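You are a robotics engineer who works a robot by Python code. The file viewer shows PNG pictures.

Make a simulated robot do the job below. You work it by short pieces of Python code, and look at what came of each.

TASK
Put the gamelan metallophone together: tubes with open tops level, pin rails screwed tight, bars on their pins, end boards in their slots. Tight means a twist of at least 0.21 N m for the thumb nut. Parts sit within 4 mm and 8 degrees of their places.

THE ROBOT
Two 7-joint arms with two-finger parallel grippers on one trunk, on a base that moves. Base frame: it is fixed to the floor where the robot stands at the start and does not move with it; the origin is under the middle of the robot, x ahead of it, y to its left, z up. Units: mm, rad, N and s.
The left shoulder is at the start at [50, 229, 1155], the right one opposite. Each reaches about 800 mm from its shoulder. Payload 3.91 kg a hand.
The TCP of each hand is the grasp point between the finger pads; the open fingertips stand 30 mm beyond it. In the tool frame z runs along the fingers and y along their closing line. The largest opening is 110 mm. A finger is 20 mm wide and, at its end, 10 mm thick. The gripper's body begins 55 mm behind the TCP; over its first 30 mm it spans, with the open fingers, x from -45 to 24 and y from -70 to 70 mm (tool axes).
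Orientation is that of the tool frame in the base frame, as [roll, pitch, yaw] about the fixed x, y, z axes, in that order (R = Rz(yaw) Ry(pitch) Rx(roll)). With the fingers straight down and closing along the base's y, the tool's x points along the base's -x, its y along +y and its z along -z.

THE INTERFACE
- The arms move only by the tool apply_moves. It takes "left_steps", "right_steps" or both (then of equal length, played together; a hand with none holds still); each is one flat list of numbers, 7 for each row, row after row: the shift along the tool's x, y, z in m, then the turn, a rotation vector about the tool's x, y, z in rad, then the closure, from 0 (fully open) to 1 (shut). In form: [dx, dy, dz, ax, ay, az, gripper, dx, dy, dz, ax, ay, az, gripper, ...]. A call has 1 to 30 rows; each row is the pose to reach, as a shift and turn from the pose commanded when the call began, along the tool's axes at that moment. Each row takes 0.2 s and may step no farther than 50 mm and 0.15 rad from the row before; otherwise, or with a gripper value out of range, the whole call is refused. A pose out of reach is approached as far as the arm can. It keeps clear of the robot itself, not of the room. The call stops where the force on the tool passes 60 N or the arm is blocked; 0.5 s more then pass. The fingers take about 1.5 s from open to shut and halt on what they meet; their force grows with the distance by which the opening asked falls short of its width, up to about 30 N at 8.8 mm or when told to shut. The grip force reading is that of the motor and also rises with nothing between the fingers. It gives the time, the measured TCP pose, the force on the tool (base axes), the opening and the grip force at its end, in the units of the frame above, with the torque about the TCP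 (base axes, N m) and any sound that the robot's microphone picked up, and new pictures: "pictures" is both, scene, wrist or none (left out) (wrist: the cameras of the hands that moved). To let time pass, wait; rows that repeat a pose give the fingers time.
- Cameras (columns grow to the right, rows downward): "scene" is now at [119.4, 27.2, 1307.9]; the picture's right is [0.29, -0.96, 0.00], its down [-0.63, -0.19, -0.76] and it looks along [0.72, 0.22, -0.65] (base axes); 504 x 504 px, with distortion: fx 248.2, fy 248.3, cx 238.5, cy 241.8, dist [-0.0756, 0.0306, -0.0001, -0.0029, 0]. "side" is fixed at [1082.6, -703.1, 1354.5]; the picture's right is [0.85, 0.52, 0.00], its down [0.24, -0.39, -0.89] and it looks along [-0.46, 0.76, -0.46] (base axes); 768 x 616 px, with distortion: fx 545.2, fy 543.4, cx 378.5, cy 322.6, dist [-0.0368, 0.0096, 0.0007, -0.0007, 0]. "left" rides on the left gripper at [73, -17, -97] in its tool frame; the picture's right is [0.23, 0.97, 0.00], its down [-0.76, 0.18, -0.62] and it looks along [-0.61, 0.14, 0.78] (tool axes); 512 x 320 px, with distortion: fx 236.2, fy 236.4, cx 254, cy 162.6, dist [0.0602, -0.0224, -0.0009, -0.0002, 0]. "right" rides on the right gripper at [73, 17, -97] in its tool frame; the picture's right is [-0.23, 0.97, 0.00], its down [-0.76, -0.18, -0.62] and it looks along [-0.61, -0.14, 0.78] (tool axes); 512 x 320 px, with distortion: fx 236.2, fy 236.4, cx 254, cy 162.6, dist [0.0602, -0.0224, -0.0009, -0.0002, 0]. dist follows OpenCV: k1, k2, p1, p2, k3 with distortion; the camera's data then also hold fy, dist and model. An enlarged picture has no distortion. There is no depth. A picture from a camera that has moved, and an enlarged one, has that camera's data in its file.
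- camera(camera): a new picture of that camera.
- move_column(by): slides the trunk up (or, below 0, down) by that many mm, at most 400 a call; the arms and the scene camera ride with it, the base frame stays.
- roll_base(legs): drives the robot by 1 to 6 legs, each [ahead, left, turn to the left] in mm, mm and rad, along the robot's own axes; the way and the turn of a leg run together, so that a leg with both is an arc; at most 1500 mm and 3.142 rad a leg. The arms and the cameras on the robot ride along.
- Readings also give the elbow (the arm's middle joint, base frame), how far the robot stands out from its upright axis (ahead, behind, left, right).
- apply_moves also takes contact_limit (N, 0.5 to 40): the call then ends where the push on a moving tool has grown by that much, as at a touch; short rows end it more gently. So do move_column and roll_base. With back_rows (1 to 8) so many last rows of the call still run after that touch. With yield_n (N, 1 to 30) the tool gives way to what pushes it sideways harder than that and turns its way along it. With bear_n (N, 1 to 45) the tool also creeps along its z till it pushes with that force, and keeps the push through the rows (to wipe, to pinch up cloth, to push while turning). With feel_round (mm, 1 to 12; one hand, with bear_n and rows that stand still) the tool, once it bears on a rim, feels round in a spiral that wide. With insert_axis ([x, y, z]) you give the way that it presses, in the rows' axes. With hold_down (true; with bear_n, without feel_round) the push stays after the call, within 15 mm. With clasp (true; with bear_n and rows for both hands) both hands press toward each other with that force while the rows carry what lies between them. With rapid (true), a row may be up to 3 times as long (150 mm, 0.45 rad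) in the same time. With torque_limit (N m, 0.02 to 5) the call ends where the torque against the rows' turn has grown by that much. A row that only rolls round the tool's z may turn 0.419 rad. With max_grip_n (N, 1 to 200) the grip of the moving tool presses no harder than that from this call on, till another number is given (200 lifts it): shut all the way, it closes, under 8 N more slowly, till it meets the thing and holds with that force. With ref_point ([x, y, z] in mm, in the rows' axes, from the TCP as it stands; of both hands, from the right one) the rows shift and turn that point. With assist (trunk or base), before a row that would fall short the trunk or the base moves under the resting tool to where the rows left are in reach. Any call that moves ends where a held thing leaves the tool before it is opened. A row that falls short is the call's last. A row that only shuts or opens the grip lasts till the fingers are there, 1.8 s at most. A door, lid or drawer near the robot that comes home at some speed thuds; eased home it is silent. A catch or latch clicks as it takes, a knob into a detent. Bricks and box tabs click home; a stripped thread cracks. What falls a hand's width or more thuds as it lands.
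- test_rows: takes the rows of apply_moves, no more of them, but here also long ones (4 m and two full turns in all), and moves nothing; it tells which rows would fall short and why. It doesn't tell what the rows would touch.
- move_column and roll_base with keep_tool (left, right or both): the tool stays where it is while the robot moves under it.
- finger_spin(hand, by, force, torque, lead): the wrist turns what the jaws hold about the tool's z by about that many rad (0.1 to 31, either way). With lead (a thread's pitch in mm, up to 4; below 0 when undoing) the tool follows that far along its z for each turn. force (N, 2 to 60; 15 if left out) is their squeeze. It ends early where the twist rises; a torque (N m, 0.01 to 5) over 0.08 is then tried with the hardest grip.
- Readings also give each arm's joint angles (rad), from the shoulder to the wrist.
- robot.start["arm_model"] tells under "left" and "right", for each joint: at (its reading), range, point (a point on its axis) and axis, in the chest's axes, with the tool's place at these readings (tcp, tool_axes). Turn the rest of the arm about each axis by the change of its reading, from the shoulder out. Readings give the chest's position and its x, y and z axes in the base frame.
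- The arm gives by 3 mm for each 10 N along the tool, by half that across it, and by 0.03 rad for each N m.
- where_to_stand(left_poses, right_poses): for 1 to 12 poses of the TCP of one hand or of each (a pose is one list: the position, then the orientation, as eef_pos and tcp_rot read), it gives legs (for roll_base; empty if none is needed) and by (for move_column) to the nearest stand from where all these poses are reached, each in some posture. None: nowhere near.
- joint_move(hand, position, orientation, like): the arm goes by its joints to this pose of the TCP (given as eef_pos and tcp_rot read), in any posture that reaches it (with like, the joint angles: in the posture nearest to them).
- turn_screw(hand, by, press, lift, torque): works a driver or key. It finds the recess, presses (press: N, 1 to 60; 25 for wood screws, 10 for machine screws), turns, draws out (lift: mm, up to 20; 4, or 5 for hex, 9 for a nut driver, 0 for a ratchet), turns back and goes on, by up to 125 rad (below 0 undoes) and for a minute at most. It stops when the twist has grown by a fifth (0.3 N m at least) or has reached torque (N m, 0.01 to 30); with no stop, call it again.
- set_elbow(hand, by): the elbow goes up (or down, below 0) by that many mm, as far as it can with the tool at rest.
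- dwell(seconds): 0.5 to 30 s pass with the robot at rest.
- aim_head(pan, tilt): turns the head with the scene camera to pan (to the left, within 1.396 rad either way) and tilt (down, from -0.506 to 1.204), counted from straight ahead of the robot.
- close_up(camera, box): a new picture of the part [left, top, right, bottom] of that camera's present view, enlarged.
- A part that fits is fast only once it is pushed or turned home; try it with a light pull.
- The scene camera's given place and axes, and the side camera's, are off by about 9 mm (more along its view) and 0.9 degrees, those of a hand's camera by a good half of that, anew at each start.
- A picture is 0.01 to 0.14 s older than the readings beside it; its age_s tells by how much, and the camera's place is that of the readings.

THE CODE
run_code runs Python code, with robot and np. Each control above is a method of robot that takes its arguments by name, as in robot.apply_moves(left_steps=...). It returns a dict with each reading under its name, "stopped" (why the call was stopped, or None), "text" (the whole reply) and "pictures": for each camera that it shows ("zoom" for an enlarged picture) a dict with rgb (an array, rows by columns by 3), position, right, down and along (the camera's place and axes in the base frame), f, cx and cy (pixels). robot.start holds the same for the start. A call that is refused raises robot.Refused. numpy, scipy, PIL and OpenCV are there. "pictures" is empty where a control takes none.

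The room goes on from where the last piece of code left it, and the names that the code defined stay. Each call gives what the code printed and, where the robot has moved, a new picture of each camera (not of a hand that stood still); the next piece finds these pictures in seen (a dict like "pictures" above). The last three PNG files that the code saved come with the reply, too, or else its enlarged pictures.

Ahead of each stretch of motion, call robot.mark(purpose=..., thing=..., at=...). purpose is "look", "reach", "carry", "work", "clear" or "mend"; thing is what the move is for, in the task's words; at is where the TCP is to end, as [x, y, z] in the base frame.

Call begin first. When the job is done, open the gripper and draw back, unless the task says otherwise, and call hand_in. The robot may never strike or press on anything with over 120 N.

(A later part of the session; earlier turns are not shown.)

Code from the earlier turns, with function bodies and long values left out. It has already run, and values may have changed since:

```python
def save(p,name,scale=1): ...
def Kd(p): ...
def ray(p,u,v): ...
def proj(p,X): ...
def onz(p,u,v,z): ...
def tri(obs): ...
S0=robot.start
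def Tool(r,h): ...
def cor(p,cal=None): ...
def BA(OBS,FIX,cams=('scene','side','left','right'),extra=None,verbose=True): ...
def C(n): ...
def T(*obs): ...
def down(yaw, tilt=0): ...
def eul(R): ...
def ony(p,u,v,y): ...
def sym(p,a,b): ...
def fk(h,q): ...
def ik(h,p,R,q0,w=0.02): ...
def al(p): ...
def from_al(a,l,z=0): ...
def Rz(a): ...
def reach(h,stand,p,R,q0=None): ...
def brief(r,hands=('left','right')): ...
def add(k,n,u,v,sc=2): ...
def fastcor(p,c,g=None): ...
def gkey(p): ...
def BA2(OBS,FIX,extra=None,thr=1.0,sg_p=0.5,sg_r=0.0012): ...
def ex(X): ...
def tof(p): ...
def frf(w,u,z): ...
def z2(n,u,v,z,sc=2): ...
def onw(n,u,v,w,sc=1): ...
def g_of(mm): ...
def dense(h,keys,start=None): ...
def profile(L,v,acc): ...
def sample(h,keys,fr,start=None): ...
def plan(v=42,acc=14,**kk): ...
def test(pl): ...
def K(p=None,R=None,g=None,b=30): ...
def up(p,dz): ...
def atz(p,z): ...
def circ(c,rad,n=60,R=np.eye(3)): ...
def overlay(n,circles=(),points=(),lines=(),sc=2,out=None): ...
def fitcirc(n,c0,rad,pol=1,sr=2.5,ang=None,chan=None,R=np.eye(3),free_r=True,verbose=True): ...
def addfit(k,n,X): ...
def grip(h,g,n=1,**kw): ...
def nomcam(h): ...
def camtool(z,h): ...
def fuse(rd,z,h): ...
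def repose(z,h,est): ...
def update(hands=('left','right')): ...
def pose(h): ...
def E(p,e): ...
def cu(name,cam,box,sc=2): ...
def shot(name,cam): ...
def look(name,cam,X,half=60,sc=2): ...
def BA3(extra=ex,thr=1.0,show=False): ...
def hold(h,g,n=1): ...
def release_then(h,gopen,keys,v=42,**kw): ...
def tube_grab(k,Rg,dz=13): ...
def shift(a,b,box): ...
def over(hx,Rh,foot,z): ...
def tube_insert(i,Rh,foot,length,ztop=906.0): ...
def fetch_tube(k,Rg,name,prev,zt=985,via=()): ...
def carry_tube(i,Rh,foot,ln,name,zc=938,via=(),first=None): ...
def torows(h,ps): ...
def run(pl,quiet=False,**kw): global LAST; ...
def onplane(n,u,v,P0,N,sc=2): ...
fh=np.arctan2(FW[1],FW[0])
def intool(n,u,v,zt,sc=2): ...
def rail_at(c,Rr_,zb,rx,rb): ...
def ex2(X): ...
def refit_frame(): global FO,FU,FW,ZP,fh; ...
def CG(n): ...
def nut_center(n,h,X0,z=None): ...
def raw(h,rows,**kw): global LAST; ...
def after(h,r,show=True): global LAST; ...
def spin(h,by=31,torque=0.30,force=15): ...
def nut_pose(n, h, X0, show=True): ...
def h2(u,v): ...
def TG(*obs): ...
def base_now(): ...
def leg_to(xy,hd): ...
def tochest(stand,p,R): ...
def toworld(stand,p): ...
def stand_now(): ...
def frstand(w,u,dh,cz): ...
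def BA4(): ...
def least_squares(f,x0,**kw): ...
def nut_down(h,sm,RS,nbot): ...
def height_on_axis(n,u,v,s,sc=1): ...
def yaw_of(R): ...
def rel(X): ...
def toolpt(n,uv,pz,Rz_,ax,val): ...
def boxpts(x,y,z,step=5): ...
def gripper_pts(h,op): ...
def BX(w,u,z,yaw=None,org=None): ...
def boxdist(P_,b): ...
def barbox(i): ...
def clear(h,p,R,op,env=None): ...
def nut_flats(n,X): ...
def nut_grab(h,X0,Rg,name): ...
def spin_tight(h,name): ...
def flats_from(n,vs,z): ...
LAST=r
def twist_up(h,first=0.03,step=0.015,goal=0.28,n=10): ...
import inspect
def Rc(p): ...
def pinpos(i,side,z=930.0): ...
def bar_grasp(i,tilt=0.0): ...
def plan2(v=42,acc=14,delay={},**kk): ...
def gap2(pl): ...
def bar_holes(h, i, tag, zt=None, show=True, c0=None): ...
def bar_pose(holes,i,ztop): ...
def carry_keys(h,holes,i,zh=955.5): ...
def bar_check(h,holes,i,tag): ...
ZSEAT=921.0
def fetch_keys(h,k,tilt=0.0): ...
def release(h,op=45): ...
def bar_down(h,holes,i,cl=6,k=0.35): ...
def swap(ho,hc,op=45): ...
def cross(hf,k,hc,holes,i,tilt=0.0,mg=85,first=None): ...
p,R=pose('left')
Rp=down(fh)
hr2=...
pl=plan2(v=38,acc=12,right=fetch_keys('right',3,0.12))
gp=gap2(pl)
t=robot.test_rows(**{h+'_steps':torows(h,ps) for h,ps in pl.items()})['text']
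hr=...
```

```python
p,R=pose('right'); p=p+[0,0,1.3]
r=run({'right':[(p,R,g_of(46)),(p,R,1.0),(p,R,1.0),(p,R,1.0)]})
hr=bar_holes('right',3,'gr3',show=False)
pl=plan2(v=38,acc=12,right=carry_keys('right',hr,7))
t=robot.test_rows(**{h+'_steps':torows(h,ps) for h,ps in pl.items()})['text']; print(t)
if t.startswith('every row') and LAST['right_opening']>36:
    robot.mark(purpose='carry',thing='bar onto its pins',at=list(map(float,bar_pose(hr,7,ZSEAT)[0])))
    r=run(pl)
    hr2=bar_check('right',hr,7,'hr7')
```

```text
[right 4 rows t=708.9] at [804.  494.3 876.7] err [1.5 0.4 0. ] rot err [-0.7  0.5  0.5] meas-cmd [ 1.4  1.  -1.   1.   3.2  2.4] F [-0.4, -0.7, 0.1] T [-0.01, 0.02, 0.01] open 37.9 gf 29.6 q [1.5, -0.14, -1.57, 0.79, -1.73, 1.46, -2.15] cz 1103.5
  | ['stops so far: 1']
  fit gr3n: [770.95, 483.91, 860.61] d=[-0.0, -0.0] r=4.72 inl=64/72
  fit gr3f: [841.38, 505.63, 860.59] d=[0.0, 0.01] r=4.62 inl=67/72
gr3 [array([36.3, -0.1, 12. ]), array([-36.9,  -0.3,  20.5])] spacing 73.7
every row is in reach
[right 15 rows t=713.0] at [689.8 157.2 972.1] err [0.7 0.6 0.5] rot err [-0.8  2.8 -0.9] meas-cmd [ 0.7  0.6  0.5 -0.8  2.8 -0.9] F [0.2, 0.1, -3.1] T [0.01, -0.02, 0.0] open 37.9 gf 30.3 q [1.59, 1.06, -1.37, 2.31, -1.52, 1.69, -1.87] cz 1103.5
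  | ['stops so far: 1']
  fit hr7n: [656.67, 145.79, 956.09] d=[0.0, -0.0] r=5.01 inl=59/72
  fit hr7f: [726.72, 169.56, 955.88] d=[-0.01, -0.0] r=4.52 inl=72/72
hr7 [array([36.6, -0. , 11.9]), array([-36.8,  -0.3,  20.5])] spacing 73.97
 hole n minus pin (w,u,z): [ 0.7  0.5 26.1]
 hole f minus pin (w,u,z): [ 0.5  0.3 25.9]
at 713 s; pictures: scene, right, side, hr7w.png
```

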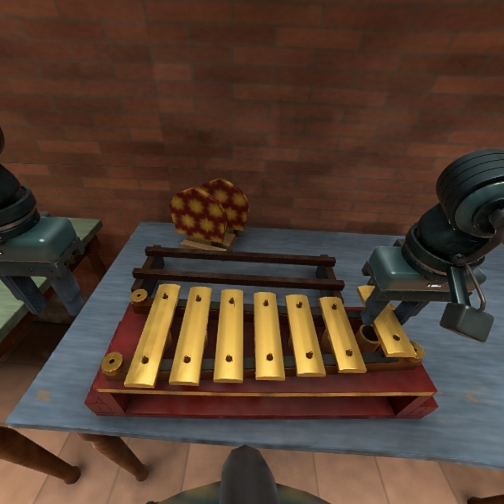

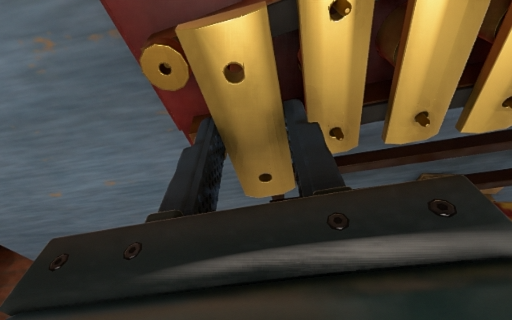

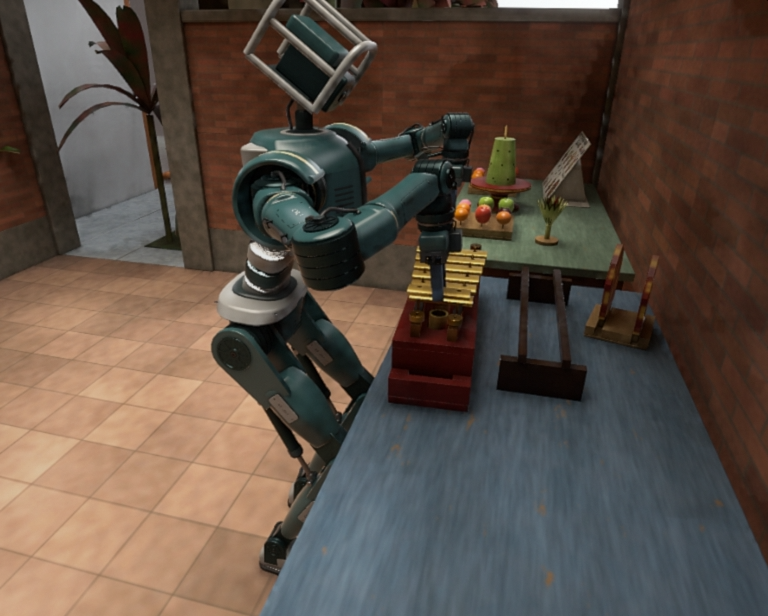

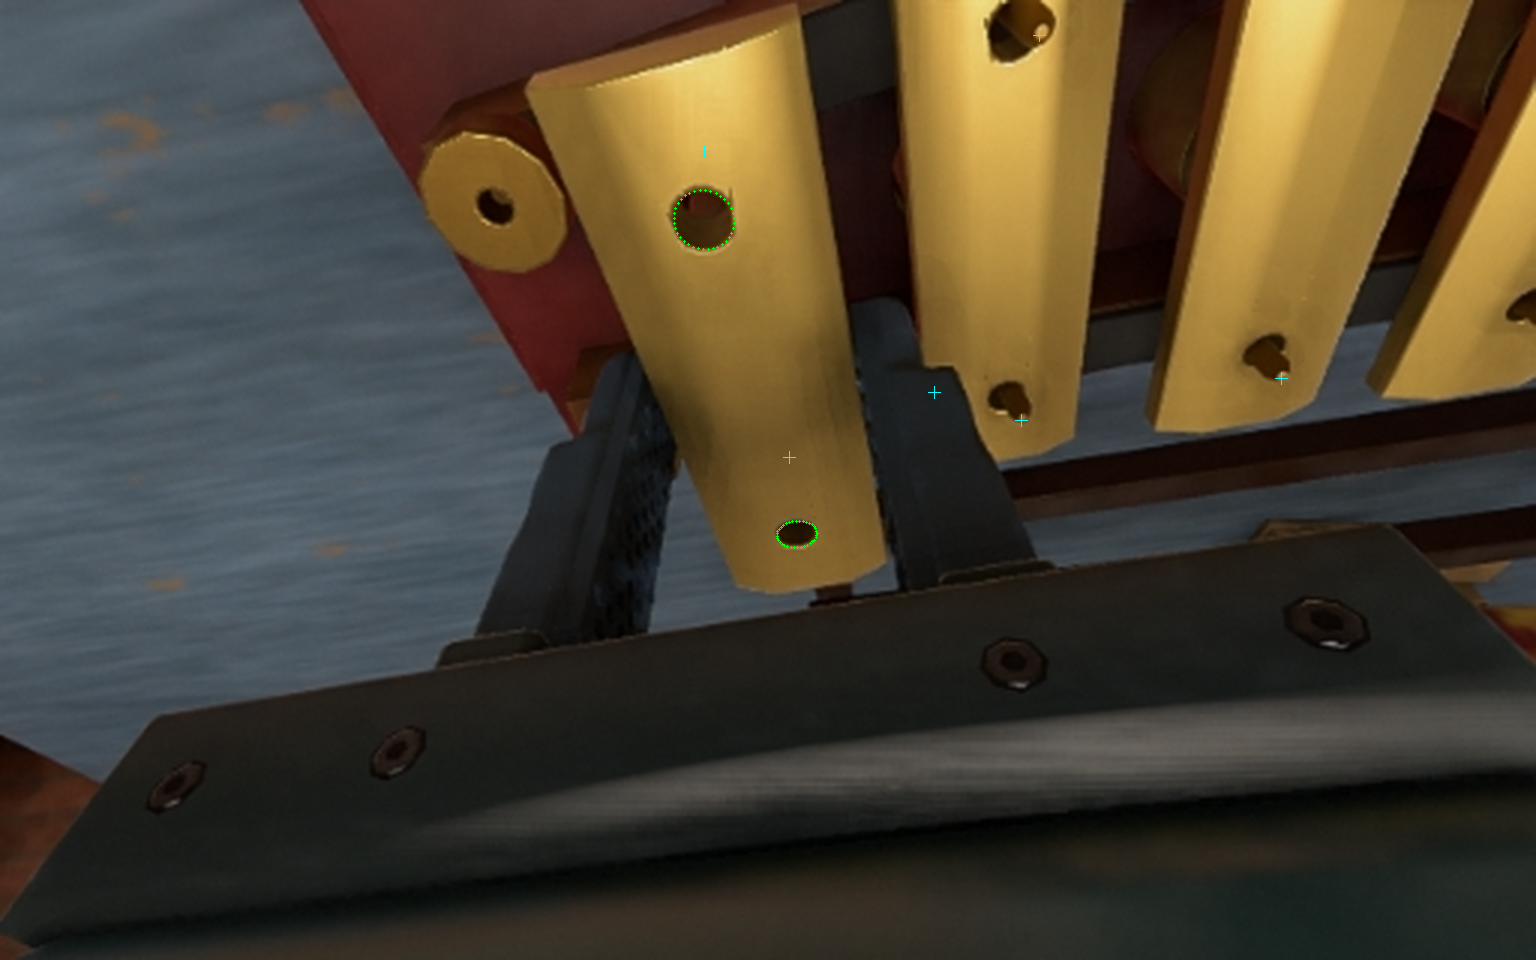

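```python
zt=bar_down('right',hr2,7,k=0.3)
if zt<923: release('right',45)
print([j['range'] for j in S0['arm_model']['left']['joints']] if 'joints' in S0['arm_model']['left'] else S0['arm_model']['left'])
print(al(frf(0,252.5,0)),al(frf(0,-252.5,0)))
cu('body','side',[180,180,480,590],sc=2);
```

```text
[right 15 rows t=716.3] at [689.4 156.8 937.1] err [-0.1  0.   3.9] rot err [ 2.7 -3.  -3.7] meas-cmd [ 0.4  0.5  0.   2.1 -0.9 -4.3] F [0.8, -0.5, -2.2] T [0.02, 0.01, -0.01] open 37.9 gf 29.9 q [1.51, 1.08, -1.42, 2.34, -1.64, 1.63, -1.87] cz 1103.5
  | ['stops so far: 1', "stopped in row 14 (right hand): the force on the tool changed by as much as was asked; the commanded pose now lies on the row's line, as far along as the tool got"]
 hole n minus pin (w,u), top z: [  0.2   0.3 920.8]
 hole f minus pin (w,u), top z: [  0.1   0.1 921.1]
[right 1 rows t=716.9] at [689.5 156.9 937.1] err [0.1 0.1 0. ] rot err [0.2 0.  0. ] meas-cmd [ 0.4  0.5  0.   1.7 -0.6 -3.2] F [-0.9, 0.3, -0.9] T [0.01, 0.02, 0.02] open 44.6 gf 0.1 q [1.51, 1.08, -1.42, 2.34, -1.64, 1.63, -1.87] cz 1103.6
  | ['stops so far: 1']
{'at': [-0.34313, 1.93976, 0.47456, 1.9977, 1.92999, -1.5228, 0.56758], 'range': [[-1.15192, 2.96706], [-0.40143, 2.56563], [-2.56563, 2.56563], [0.03491, 2.51327], [-2.86234, 2.86234], [-2.00713, 2.00713], [-3.00197, 3.00197]], 'point': [[50.0, 164.6, 0.0], [50.0, 229.0, 0.0], [61.3, 315.7, 31.6], [107.2, 514.9, 107.3], [198.5, 479.0, 109.8], [370.4, 369.6, 100.1], [370.4, 369.6, 45.1]], 'axis': [[0.0, -1.0, 0.0], [0.9417, 0.0, -0.3364], [-0.1213, -0.9327, -0.3396], [0.1512, 0.3207, -0.935], [-0.8428, 0.5361, 0.0476], [-0.5367, -0.8438, -0.0003], [-0.0005, -0.0001, 1.0]], 'slides': [False, False, False, False, False, False, False], 'tcp': [370.5, 369.6, -89.9], 'tool_axes':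 [[-1.0, -0.0009, -0.0005], [-0.0009, 1.0, 0.0001], [0.0005, 0.0001, -1.0]]}
[686.1 367.5   0. ] [ 712.4 -136.9    0. ]
at 717 s; pictures: scene, right, side, body.png
```

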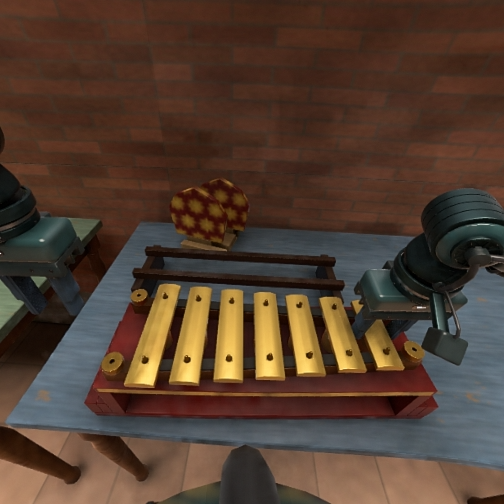

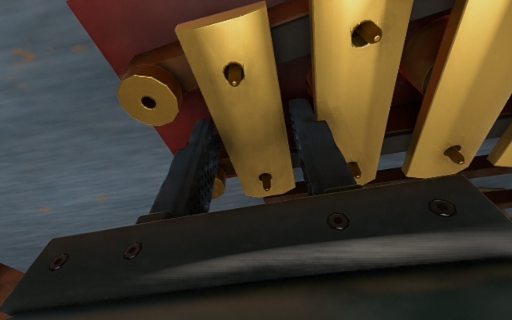

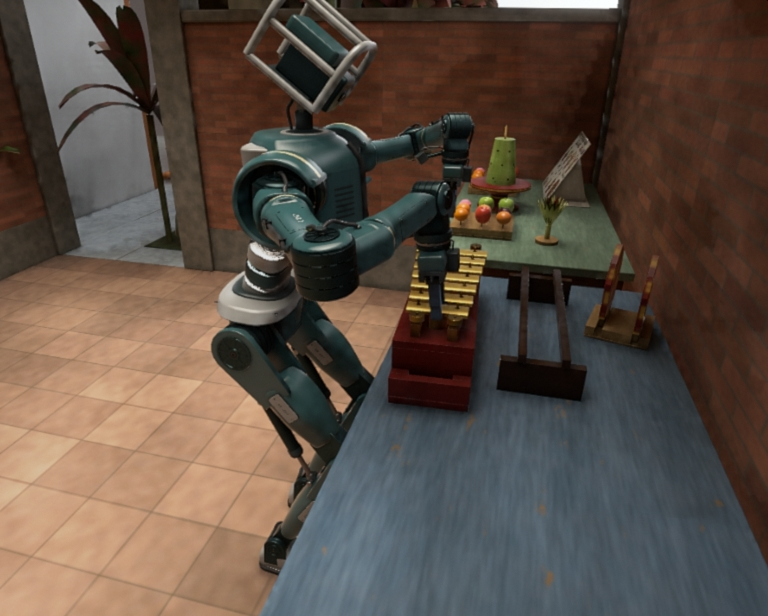

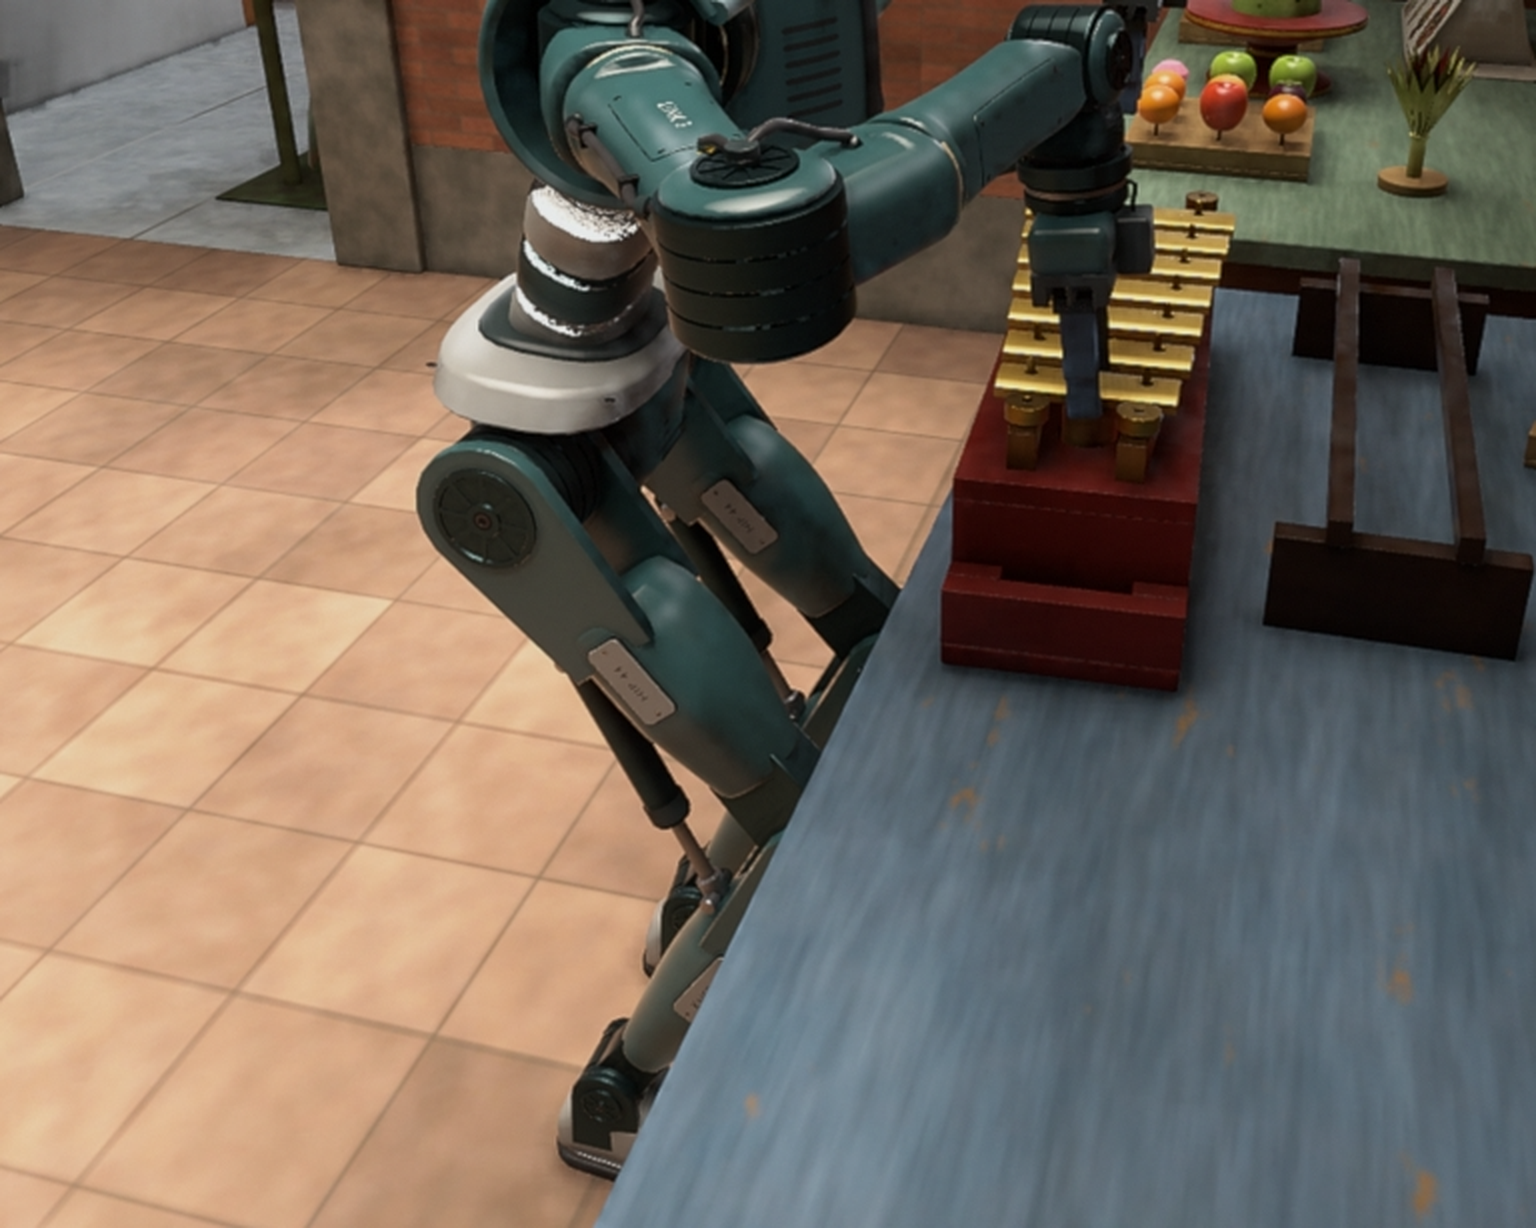

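```python
look('bd1','scene',np.array([[933,680,770],[936,510,770],[933,596,970],[1015,470,900]]),half=20,sc=3)
look('bd2','side',np.array([[933,560,770],[1030,500,770],[1030,500,820]]),half=20,sc=2)
look('slR','side',np.array([frf(w,u,819.4) for w in(-75,75) for u in(-245,-280)]),half=30,sc=2);
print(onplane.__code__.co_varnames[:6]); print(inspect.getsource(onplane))
```

```text
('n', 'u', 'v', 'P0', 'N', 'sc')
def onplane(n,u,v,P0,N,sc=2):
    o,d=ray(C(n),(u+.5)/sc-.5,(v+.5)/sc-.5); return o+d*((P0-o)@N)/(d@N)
at 717 s; pictures: bd1.png, bd2.png, slR.png
```

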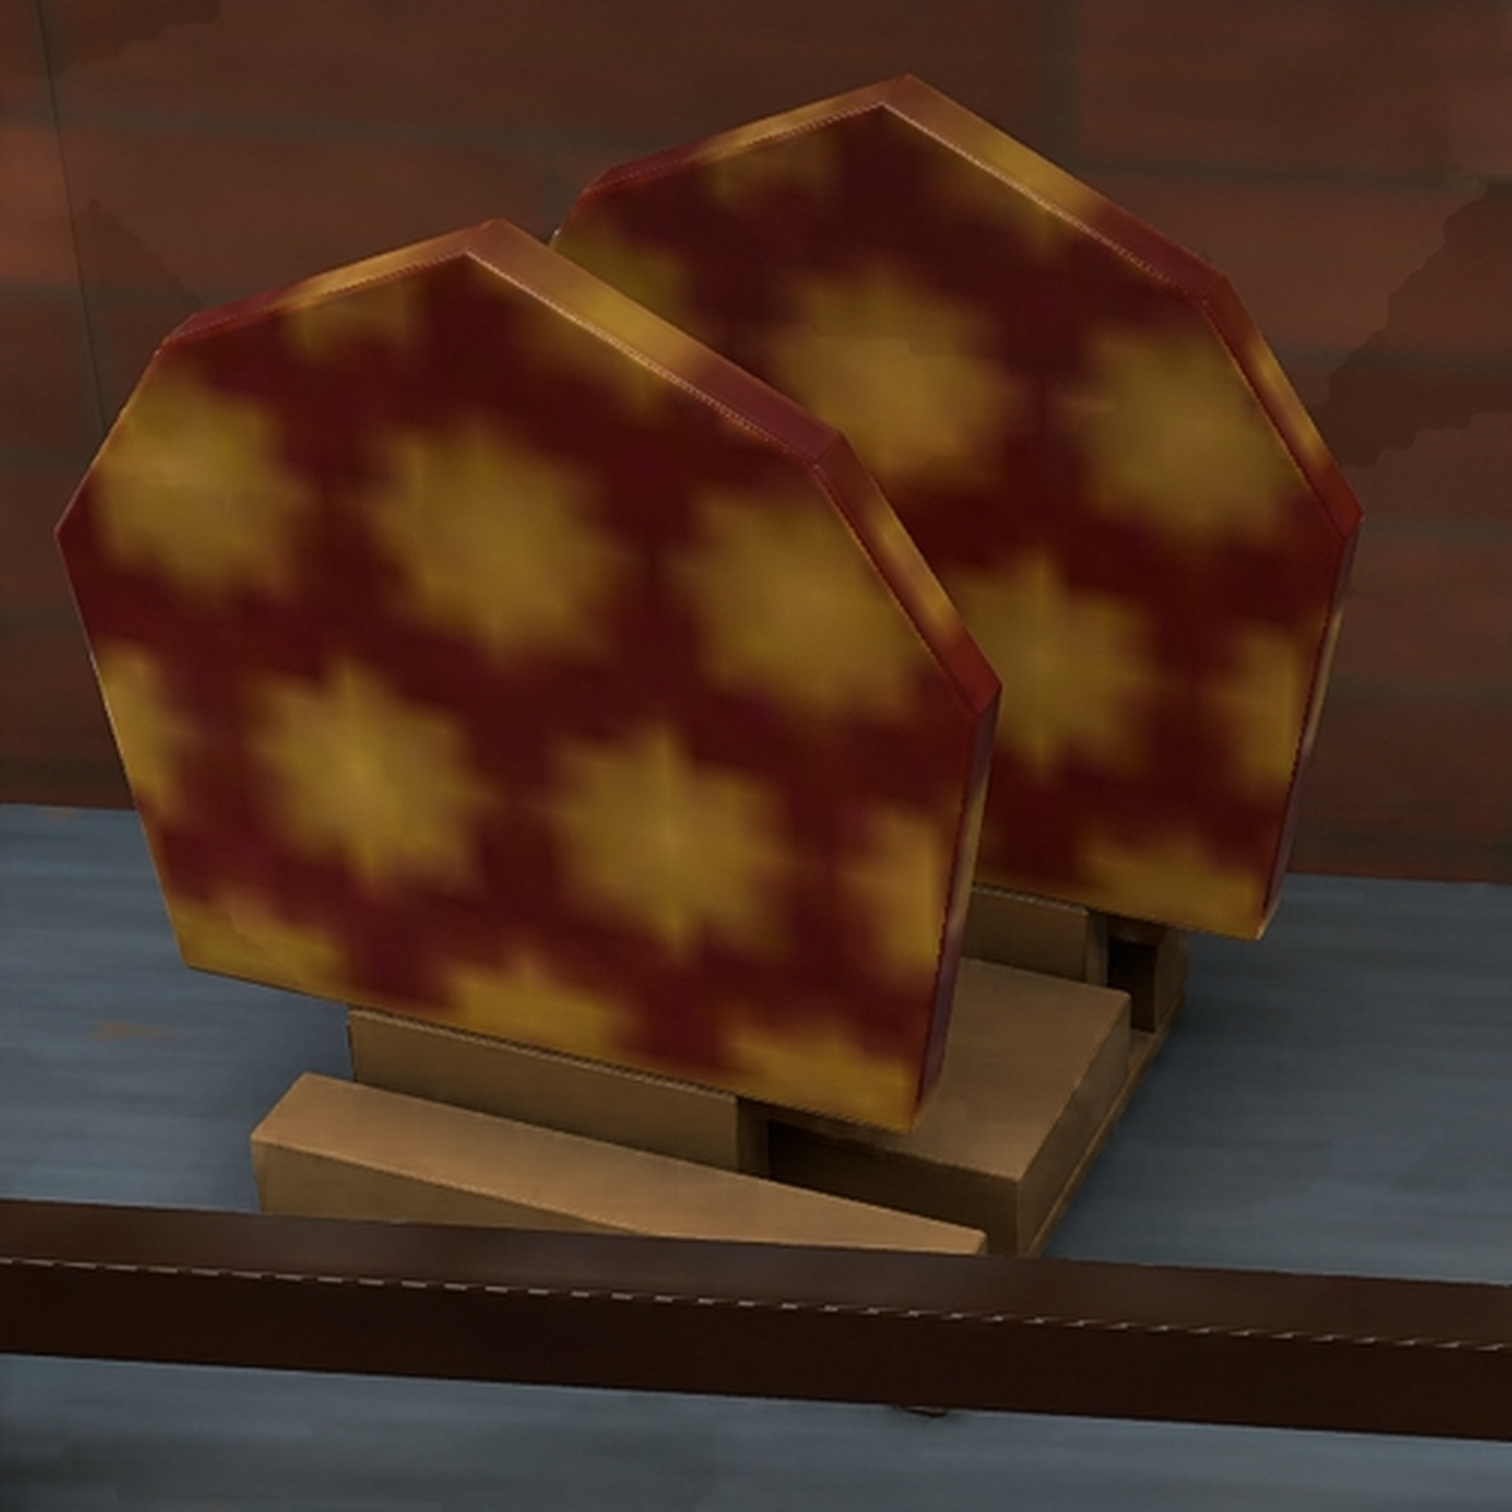

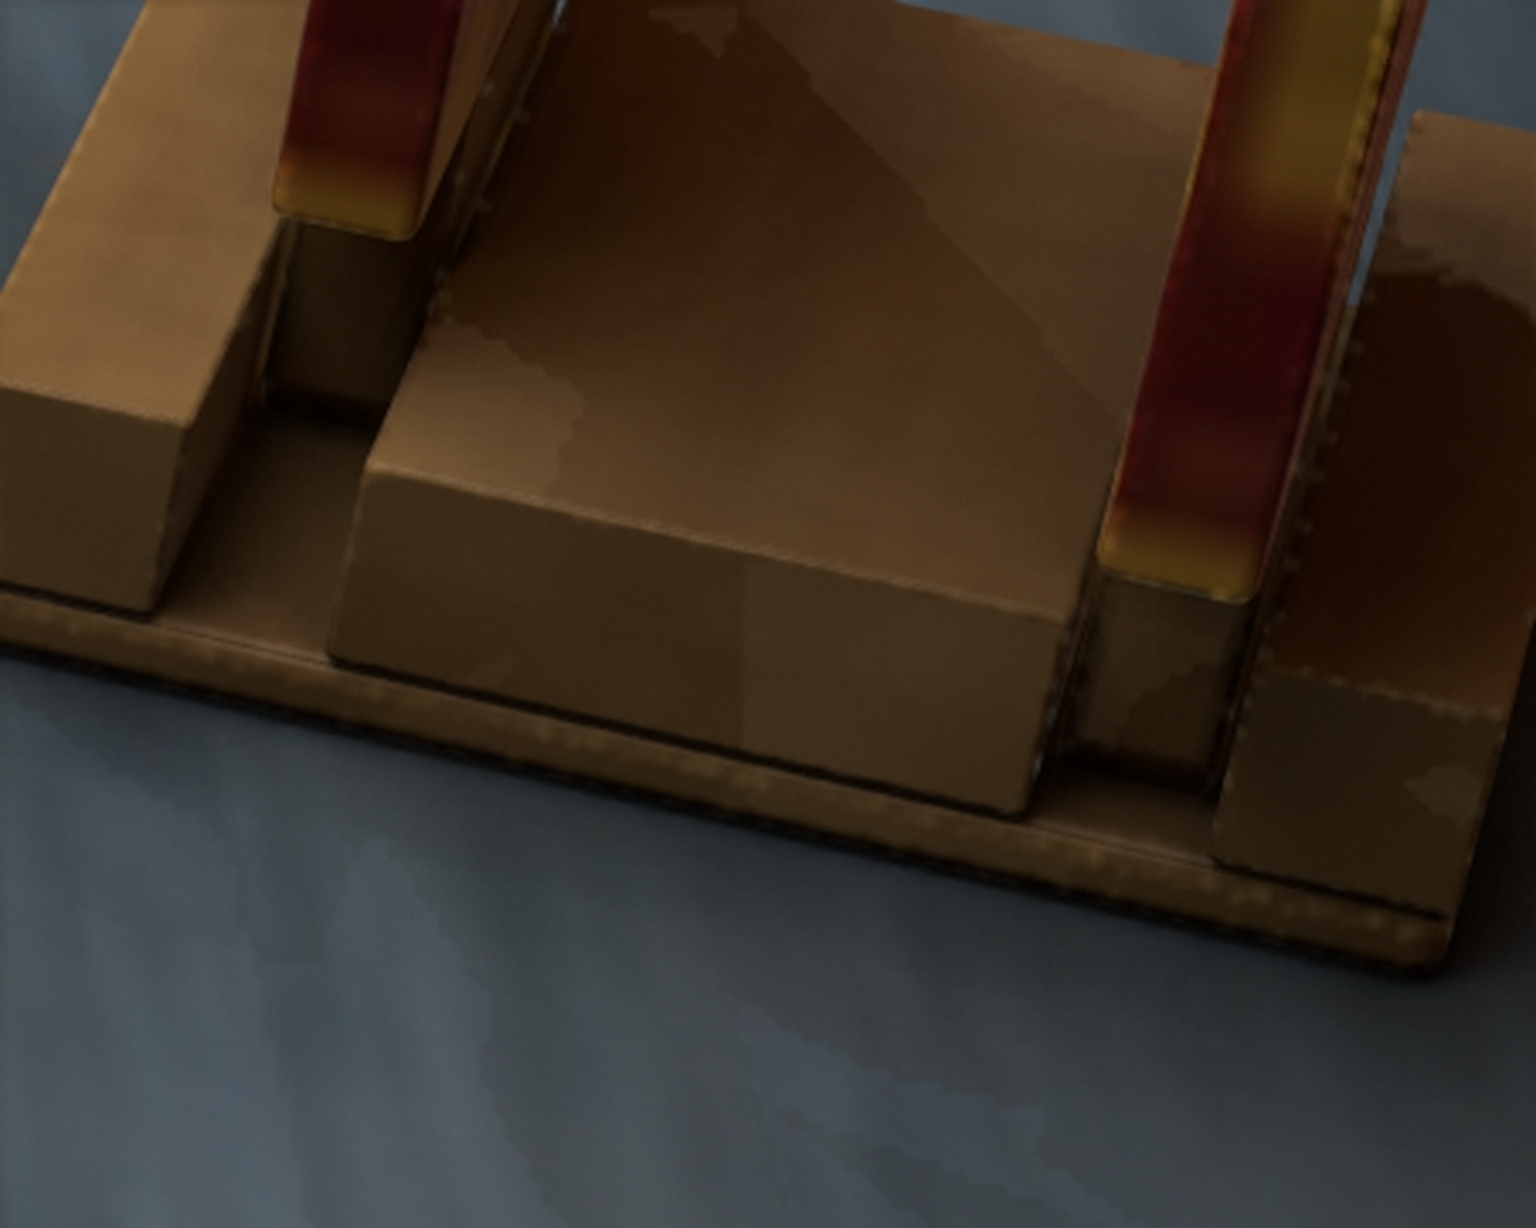

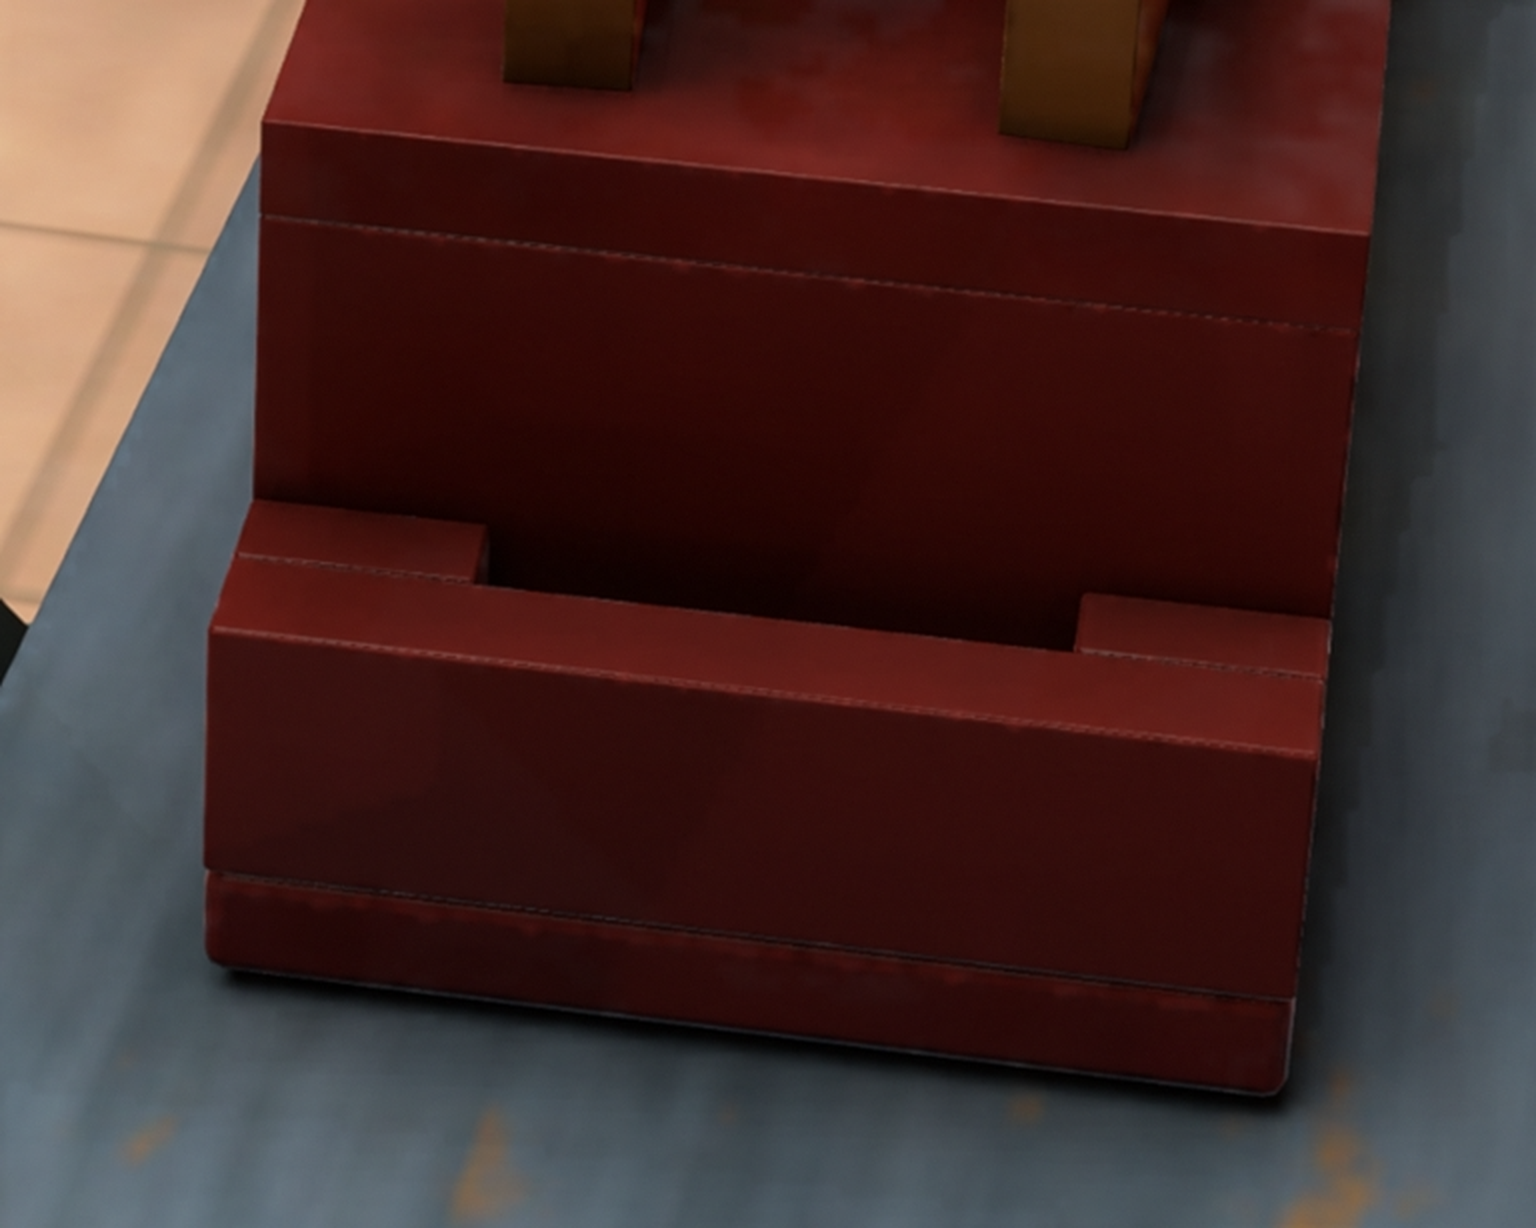

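```python
Nb=np.array([np.cos(0.035),np.sin(0.035),0]); Tb=np.array([-Nb[1],Nb[0],0])
P1=np.array([933.4,596.3,0]); P2=np.array([1014.4,559.6,0])
def bp(n,u,v,P0,sc=3):
    X=onplane(n,u,v,P0,Nb,sc); return np.array([(X-P0)@Tb,X[2]]).round(1)
for nm,(u,v) in dict(apex=(467,253),Lsh=(163,349),Ledge=(55,533),Lbot=(186,966),tenL=(348,1012),tenL2=(356,1082),tenR=(737,1100),tenR2=(739,1170),Rbot=(914,1131),Redge=(977,717),Rsh=(815,465)).items(): print('1',nm,bp('bd1',u,v,P1))
for nm,(u,v) in dict(apex=(882,105),Lsh=(586,190),tenR=(1088,912),Rbot=(1259,939),Redge=(1345,539),Rsh=(1203,302)).items(): print('2',nm,bp('bd1',u,v,P2))
for u,v in[(487,526),(474,583),(1084,594),(1076,651),(254,501),(1329,620),(213,629),(1318,756)]: print('slotR',tof(z2('slR',u,v,819.4)))
print(tof(z2('slR',265,121,879.4)),tof(z2('slR',1369,235,879.4)))
print('tenon end',onplane('bd2',268,410,P1-Tb*40,Tb),onplane('bd2',1060,765,P2-Tb*40,Tb),onplane('bd2',1208,795,P2-Tb*40,Tb))
print('board end',onplane('bd2',274,212,P1-Tb*75,Tb),onplane('bd2',413,240,P1-Tb*75,Tb),onplane('bd2',1098,568,P2-Tb*75,Tb),onplane('bd2',1252,601,P2-Tb*75,Tb))
```

```text
1 apex [  0.7 965.8]
1 Lsh [ 60.2 938. ]
1 Ledge [ 87.8 897.1]
1 Lbot [ 74.7 806.1]
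1 tenL [ 40.6 803.9]
1 tenL2 [ 40.8 787.3]
1 tenR [-39.2 804.1]
1 tenR2 [-38.8 787.5]
1 Rbot [-74.2 806.2]
1 Redge [-87.  897.2]
1 Rsh [-59.1 938.9]
2 apex [ -0.  965.7]
2 Lsh [ 58.4 940.1]
2 tenR [-40.1 804.4]
2 Rbot [-75.3 806.5]
2 Redge [-88.  897.3]
2 Rsh [-59.9 938.8]
slotR [ -41.8 -246.6  819.4]
slotR [ -41.3 -261.7  819.4]
slotR [  41.1 -247.   819.4]
slotR [  41.1 -261.7  819.4]
slotR [ -74.7 -246.9  819.4]
slotR [  74.5 -246.7  819.4]
slotR [ -74.4 -280.7  819.4]
slotR [  74.5 -280.8  819.4]
[ -74.6 -245.7  879.4] [  74.6 -245.9  879.4]
tenon end [935.1 556.3 768.7] [1015.7  519.6  768.4] [1028.9  520.1  768.8]
board end [935.8 521.3 806. ] [948.7 521.8 806.1] [1016.6  484.6  805.8] [1029.8  485.1  805.9]
at 717 s; pictures: none, as the robot has not moved
```

```python
Y1=0.035+np.pi/2; RB_=down(Y1)
BC={1:np.array([939.9,597.0,940.0]),2:np.array([1021.0,559.7,940.0])}
a0,l0,h0,cz=stand_now(); print(stand_now())
X_=from_al(915,320,1035); print(tof(X_))
q=np.array(LAST['left_joint angles'])
for hd in np.linspace(h0,-0.72,5):
    o=reach('left',(a0,l0,hd,cz),X_,RB_,q); print(round(hd,2),o); q=np.array(o[2])
stT=(a0,l0,-0.72,cz)
for nm,p,R in[('B1',BC[1],RB_),('B1up',BC[1]+[0,0,70],RB_),('B2',BC[2],RB_),('B2up',BC[2]+[0,0,60],RB_),('mid',frf(200,-50,1110),down(1.0)),('Rhov',frf(0,-256,1075),down(fh)),('Rin',frf(0,-253,953),down(fh))]:
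    o=reach('left',stT,p,R,q); print(nm,o); q=np.array(o[2])
print(robot.where_to_stand(left_poses=[list(map(float,np.r_[BC[k],eul(RB_)])) for k in(1,2)]+[list(map(float,np.r_[frf(0,-253,953),eul(down(fh))]))])['text'])
```

```text
(np.float64(345.47364169839756), np.float64(140.14254490213614), 0.35, 1103.6)
[ 226.1  193.2 1035. ]
0.35 (548, np.float64(0.0), [1.71, 0.36, -1.39, 1.05, 1.57, -1.83, 1.96], [343.0, 321.0, 44.0])
0.08 (488, np.float64(0.0), [1.69, 0.83, -1.36, 1.42, 1.61, -1.87, 2.13], [272.0, 444.0, 31.0])
-0.18 (436, np.float64(0.0), [1.7, 1.28, -1.34, 1.68, 1.65, -1.92, 2.21], [156.0, 521.0, 18.0])
-0.45 (399, np.float64(0.0), [1.73, 1.73, -1.31, 1.85, 1.67, -1.98, 2.2], [19.0, 538.0, 0.0])
-0.72 (383, np.float64(0.0), [1.63, 2.19, -1.19, 1.92, 1.69, -1.99, 2.08], [-114.0, 493.0, -2.0])
B1 (514, np.float64(0.0), [1.5, 1.8, -1.43, 1.28, 1.57, -1.64, 1.81], [0.0, 536.0, 6.0])
B1up (522, np.float64(0.0), [1.56, 1.75, -1.23, 1.23, 1.46, -1.88, 1.79], [15.0, 538.0, 7.0])
B2 (575, np.float64(0.0), [1.45, 1.45, -1.3, 0.83, 1.46, -1.67, 1.7], [107.0, 534.0, -2.0])
B2up (580, np.float64(0.0), [1.63, 1.4, -1.25, 0.77, 1.29, -1.84, 1.66], [120.0, 531.0, 11.0])
mid (413, np.float64(0.0), [2.79, 1.36, -2.3, 1.79, 1.89, -1.99, 2.13], [89.0, 529.0, 69.0])
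Rhov (419, np.float64(0.0), [2.21, 0.68, -1.89, 1.76, 2.07, -1.59, 2.08], [256.0, 409.0, 146.0])
Rin (386, np.float64(0.0), [2.03, 0.71, -2.01, 1.91, 1.86, -1.35, 2.16], [275.0, 418.0, 101.0])
legs: [[0.0, 0.0, -1.047]]
by: 0.0
at 717 s; pictures: scene, side
```

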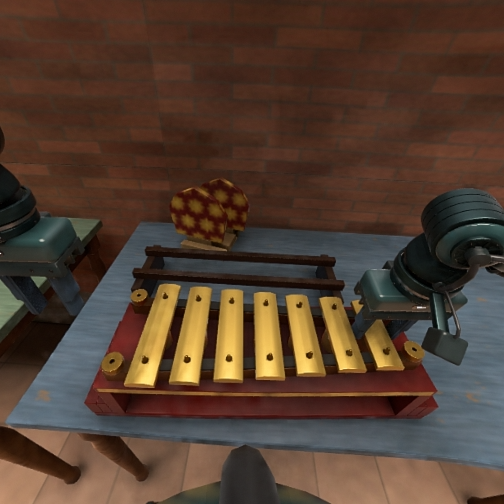

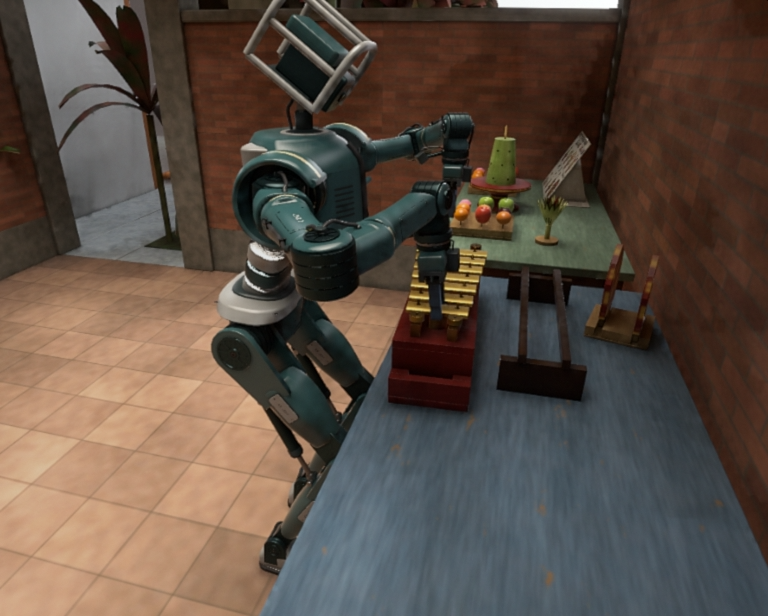

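```python
p,R=pose('right')
robot.mark(purpose='clear',thing='bar',at=list(map(float,p+[0,0,85])))
r=robot.move_column(by=85,keep_tool='left'); after(None,r)
X_=from_al(915,320,1035)
robot.mark(purpose='reach',thing='end board',at=list(map(float,BC[1])))
pl=plan2(v=40,acc=12,left=[K(X_,RB_,g_of(40))],right=[K(frf(-25,-290,1045),down(fh),g_of(45))])
t=robot.test_rows(**{h+'_steps':torows(h,ps) for h,ps in pl.items()})['text']; print(t,len(pl['left']))
if t.startswith('every row'):
    r=run(pl)
    look('slR2','right',np.array([frf(w,u,819.4) for w in(-60,75) for u in(-245,-280)]),half=40,sc=3)
    look('bars1','scene',np.array([pinpos(i,e) for i in(1,7) for e in 'nf']),half=40,sc=3);
```

```text
[left t=718.8] at [ 522.2  577.2 1003.7] tilt [-0.5 -4.9] F [1.7, 0.6, 0.3] T [-0.02, -0.03, 0.0] open 40.4 gf 0.1 q [1.39, 1.14, -1.34, 2.3, 1.56, -1.66, 1.14] cz 1187.2
[right t=718.8] at [ 689.   156.3 1021.1] tilt [113.1  40.6] F [-0.1, 0.1, 0.7] T [-0.01, 0.0, 0.02] open 44.6 gf 0.1 q [1.51, 1.08, -1.42, 2.34, -1.63, 1.63, -1.87] cz 1187.2
  | ['stops so far: 1']
every row is in reach 14
[left 14 rows t=721.9] at [ 779.9  573.8 1035.1] err [-0.8 -0.7  0.1] rot err [-0.8 -2.   2.8] meas-cmd [-0.8 -0.7  0.1 -0.8 -2.   2.8] F [-0.5, -0.5, 0.8] T [0.01, 0.02, -0.03] open 40.4 gf 0.0 q [1.52, 0.4, -1.34, 1.15, 1.44, -1.74, 1.99] cz 1189.1
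[right 14 rows t=721.9] at [ 710.6   35.3 1045.2] err [0.1 0.8 0.2] rot err [-0.5 -3.4  0.4] meas-cmd [ 0.1  0.8  0.2 -0.5 -3.4  0.4] F [-0.7, -0.5, 0.9] T [-0.02, 0.0, 0.03] open 44.6 gf 0.1 q [1.51, 1.46, -1.34, 2.26, -1.47, 1.71, -2.34] cz 1189.1
  | ['stops so far: 1']
at 722 s; pictures: scene, right, left, side, slR2.png, bars1.png
```

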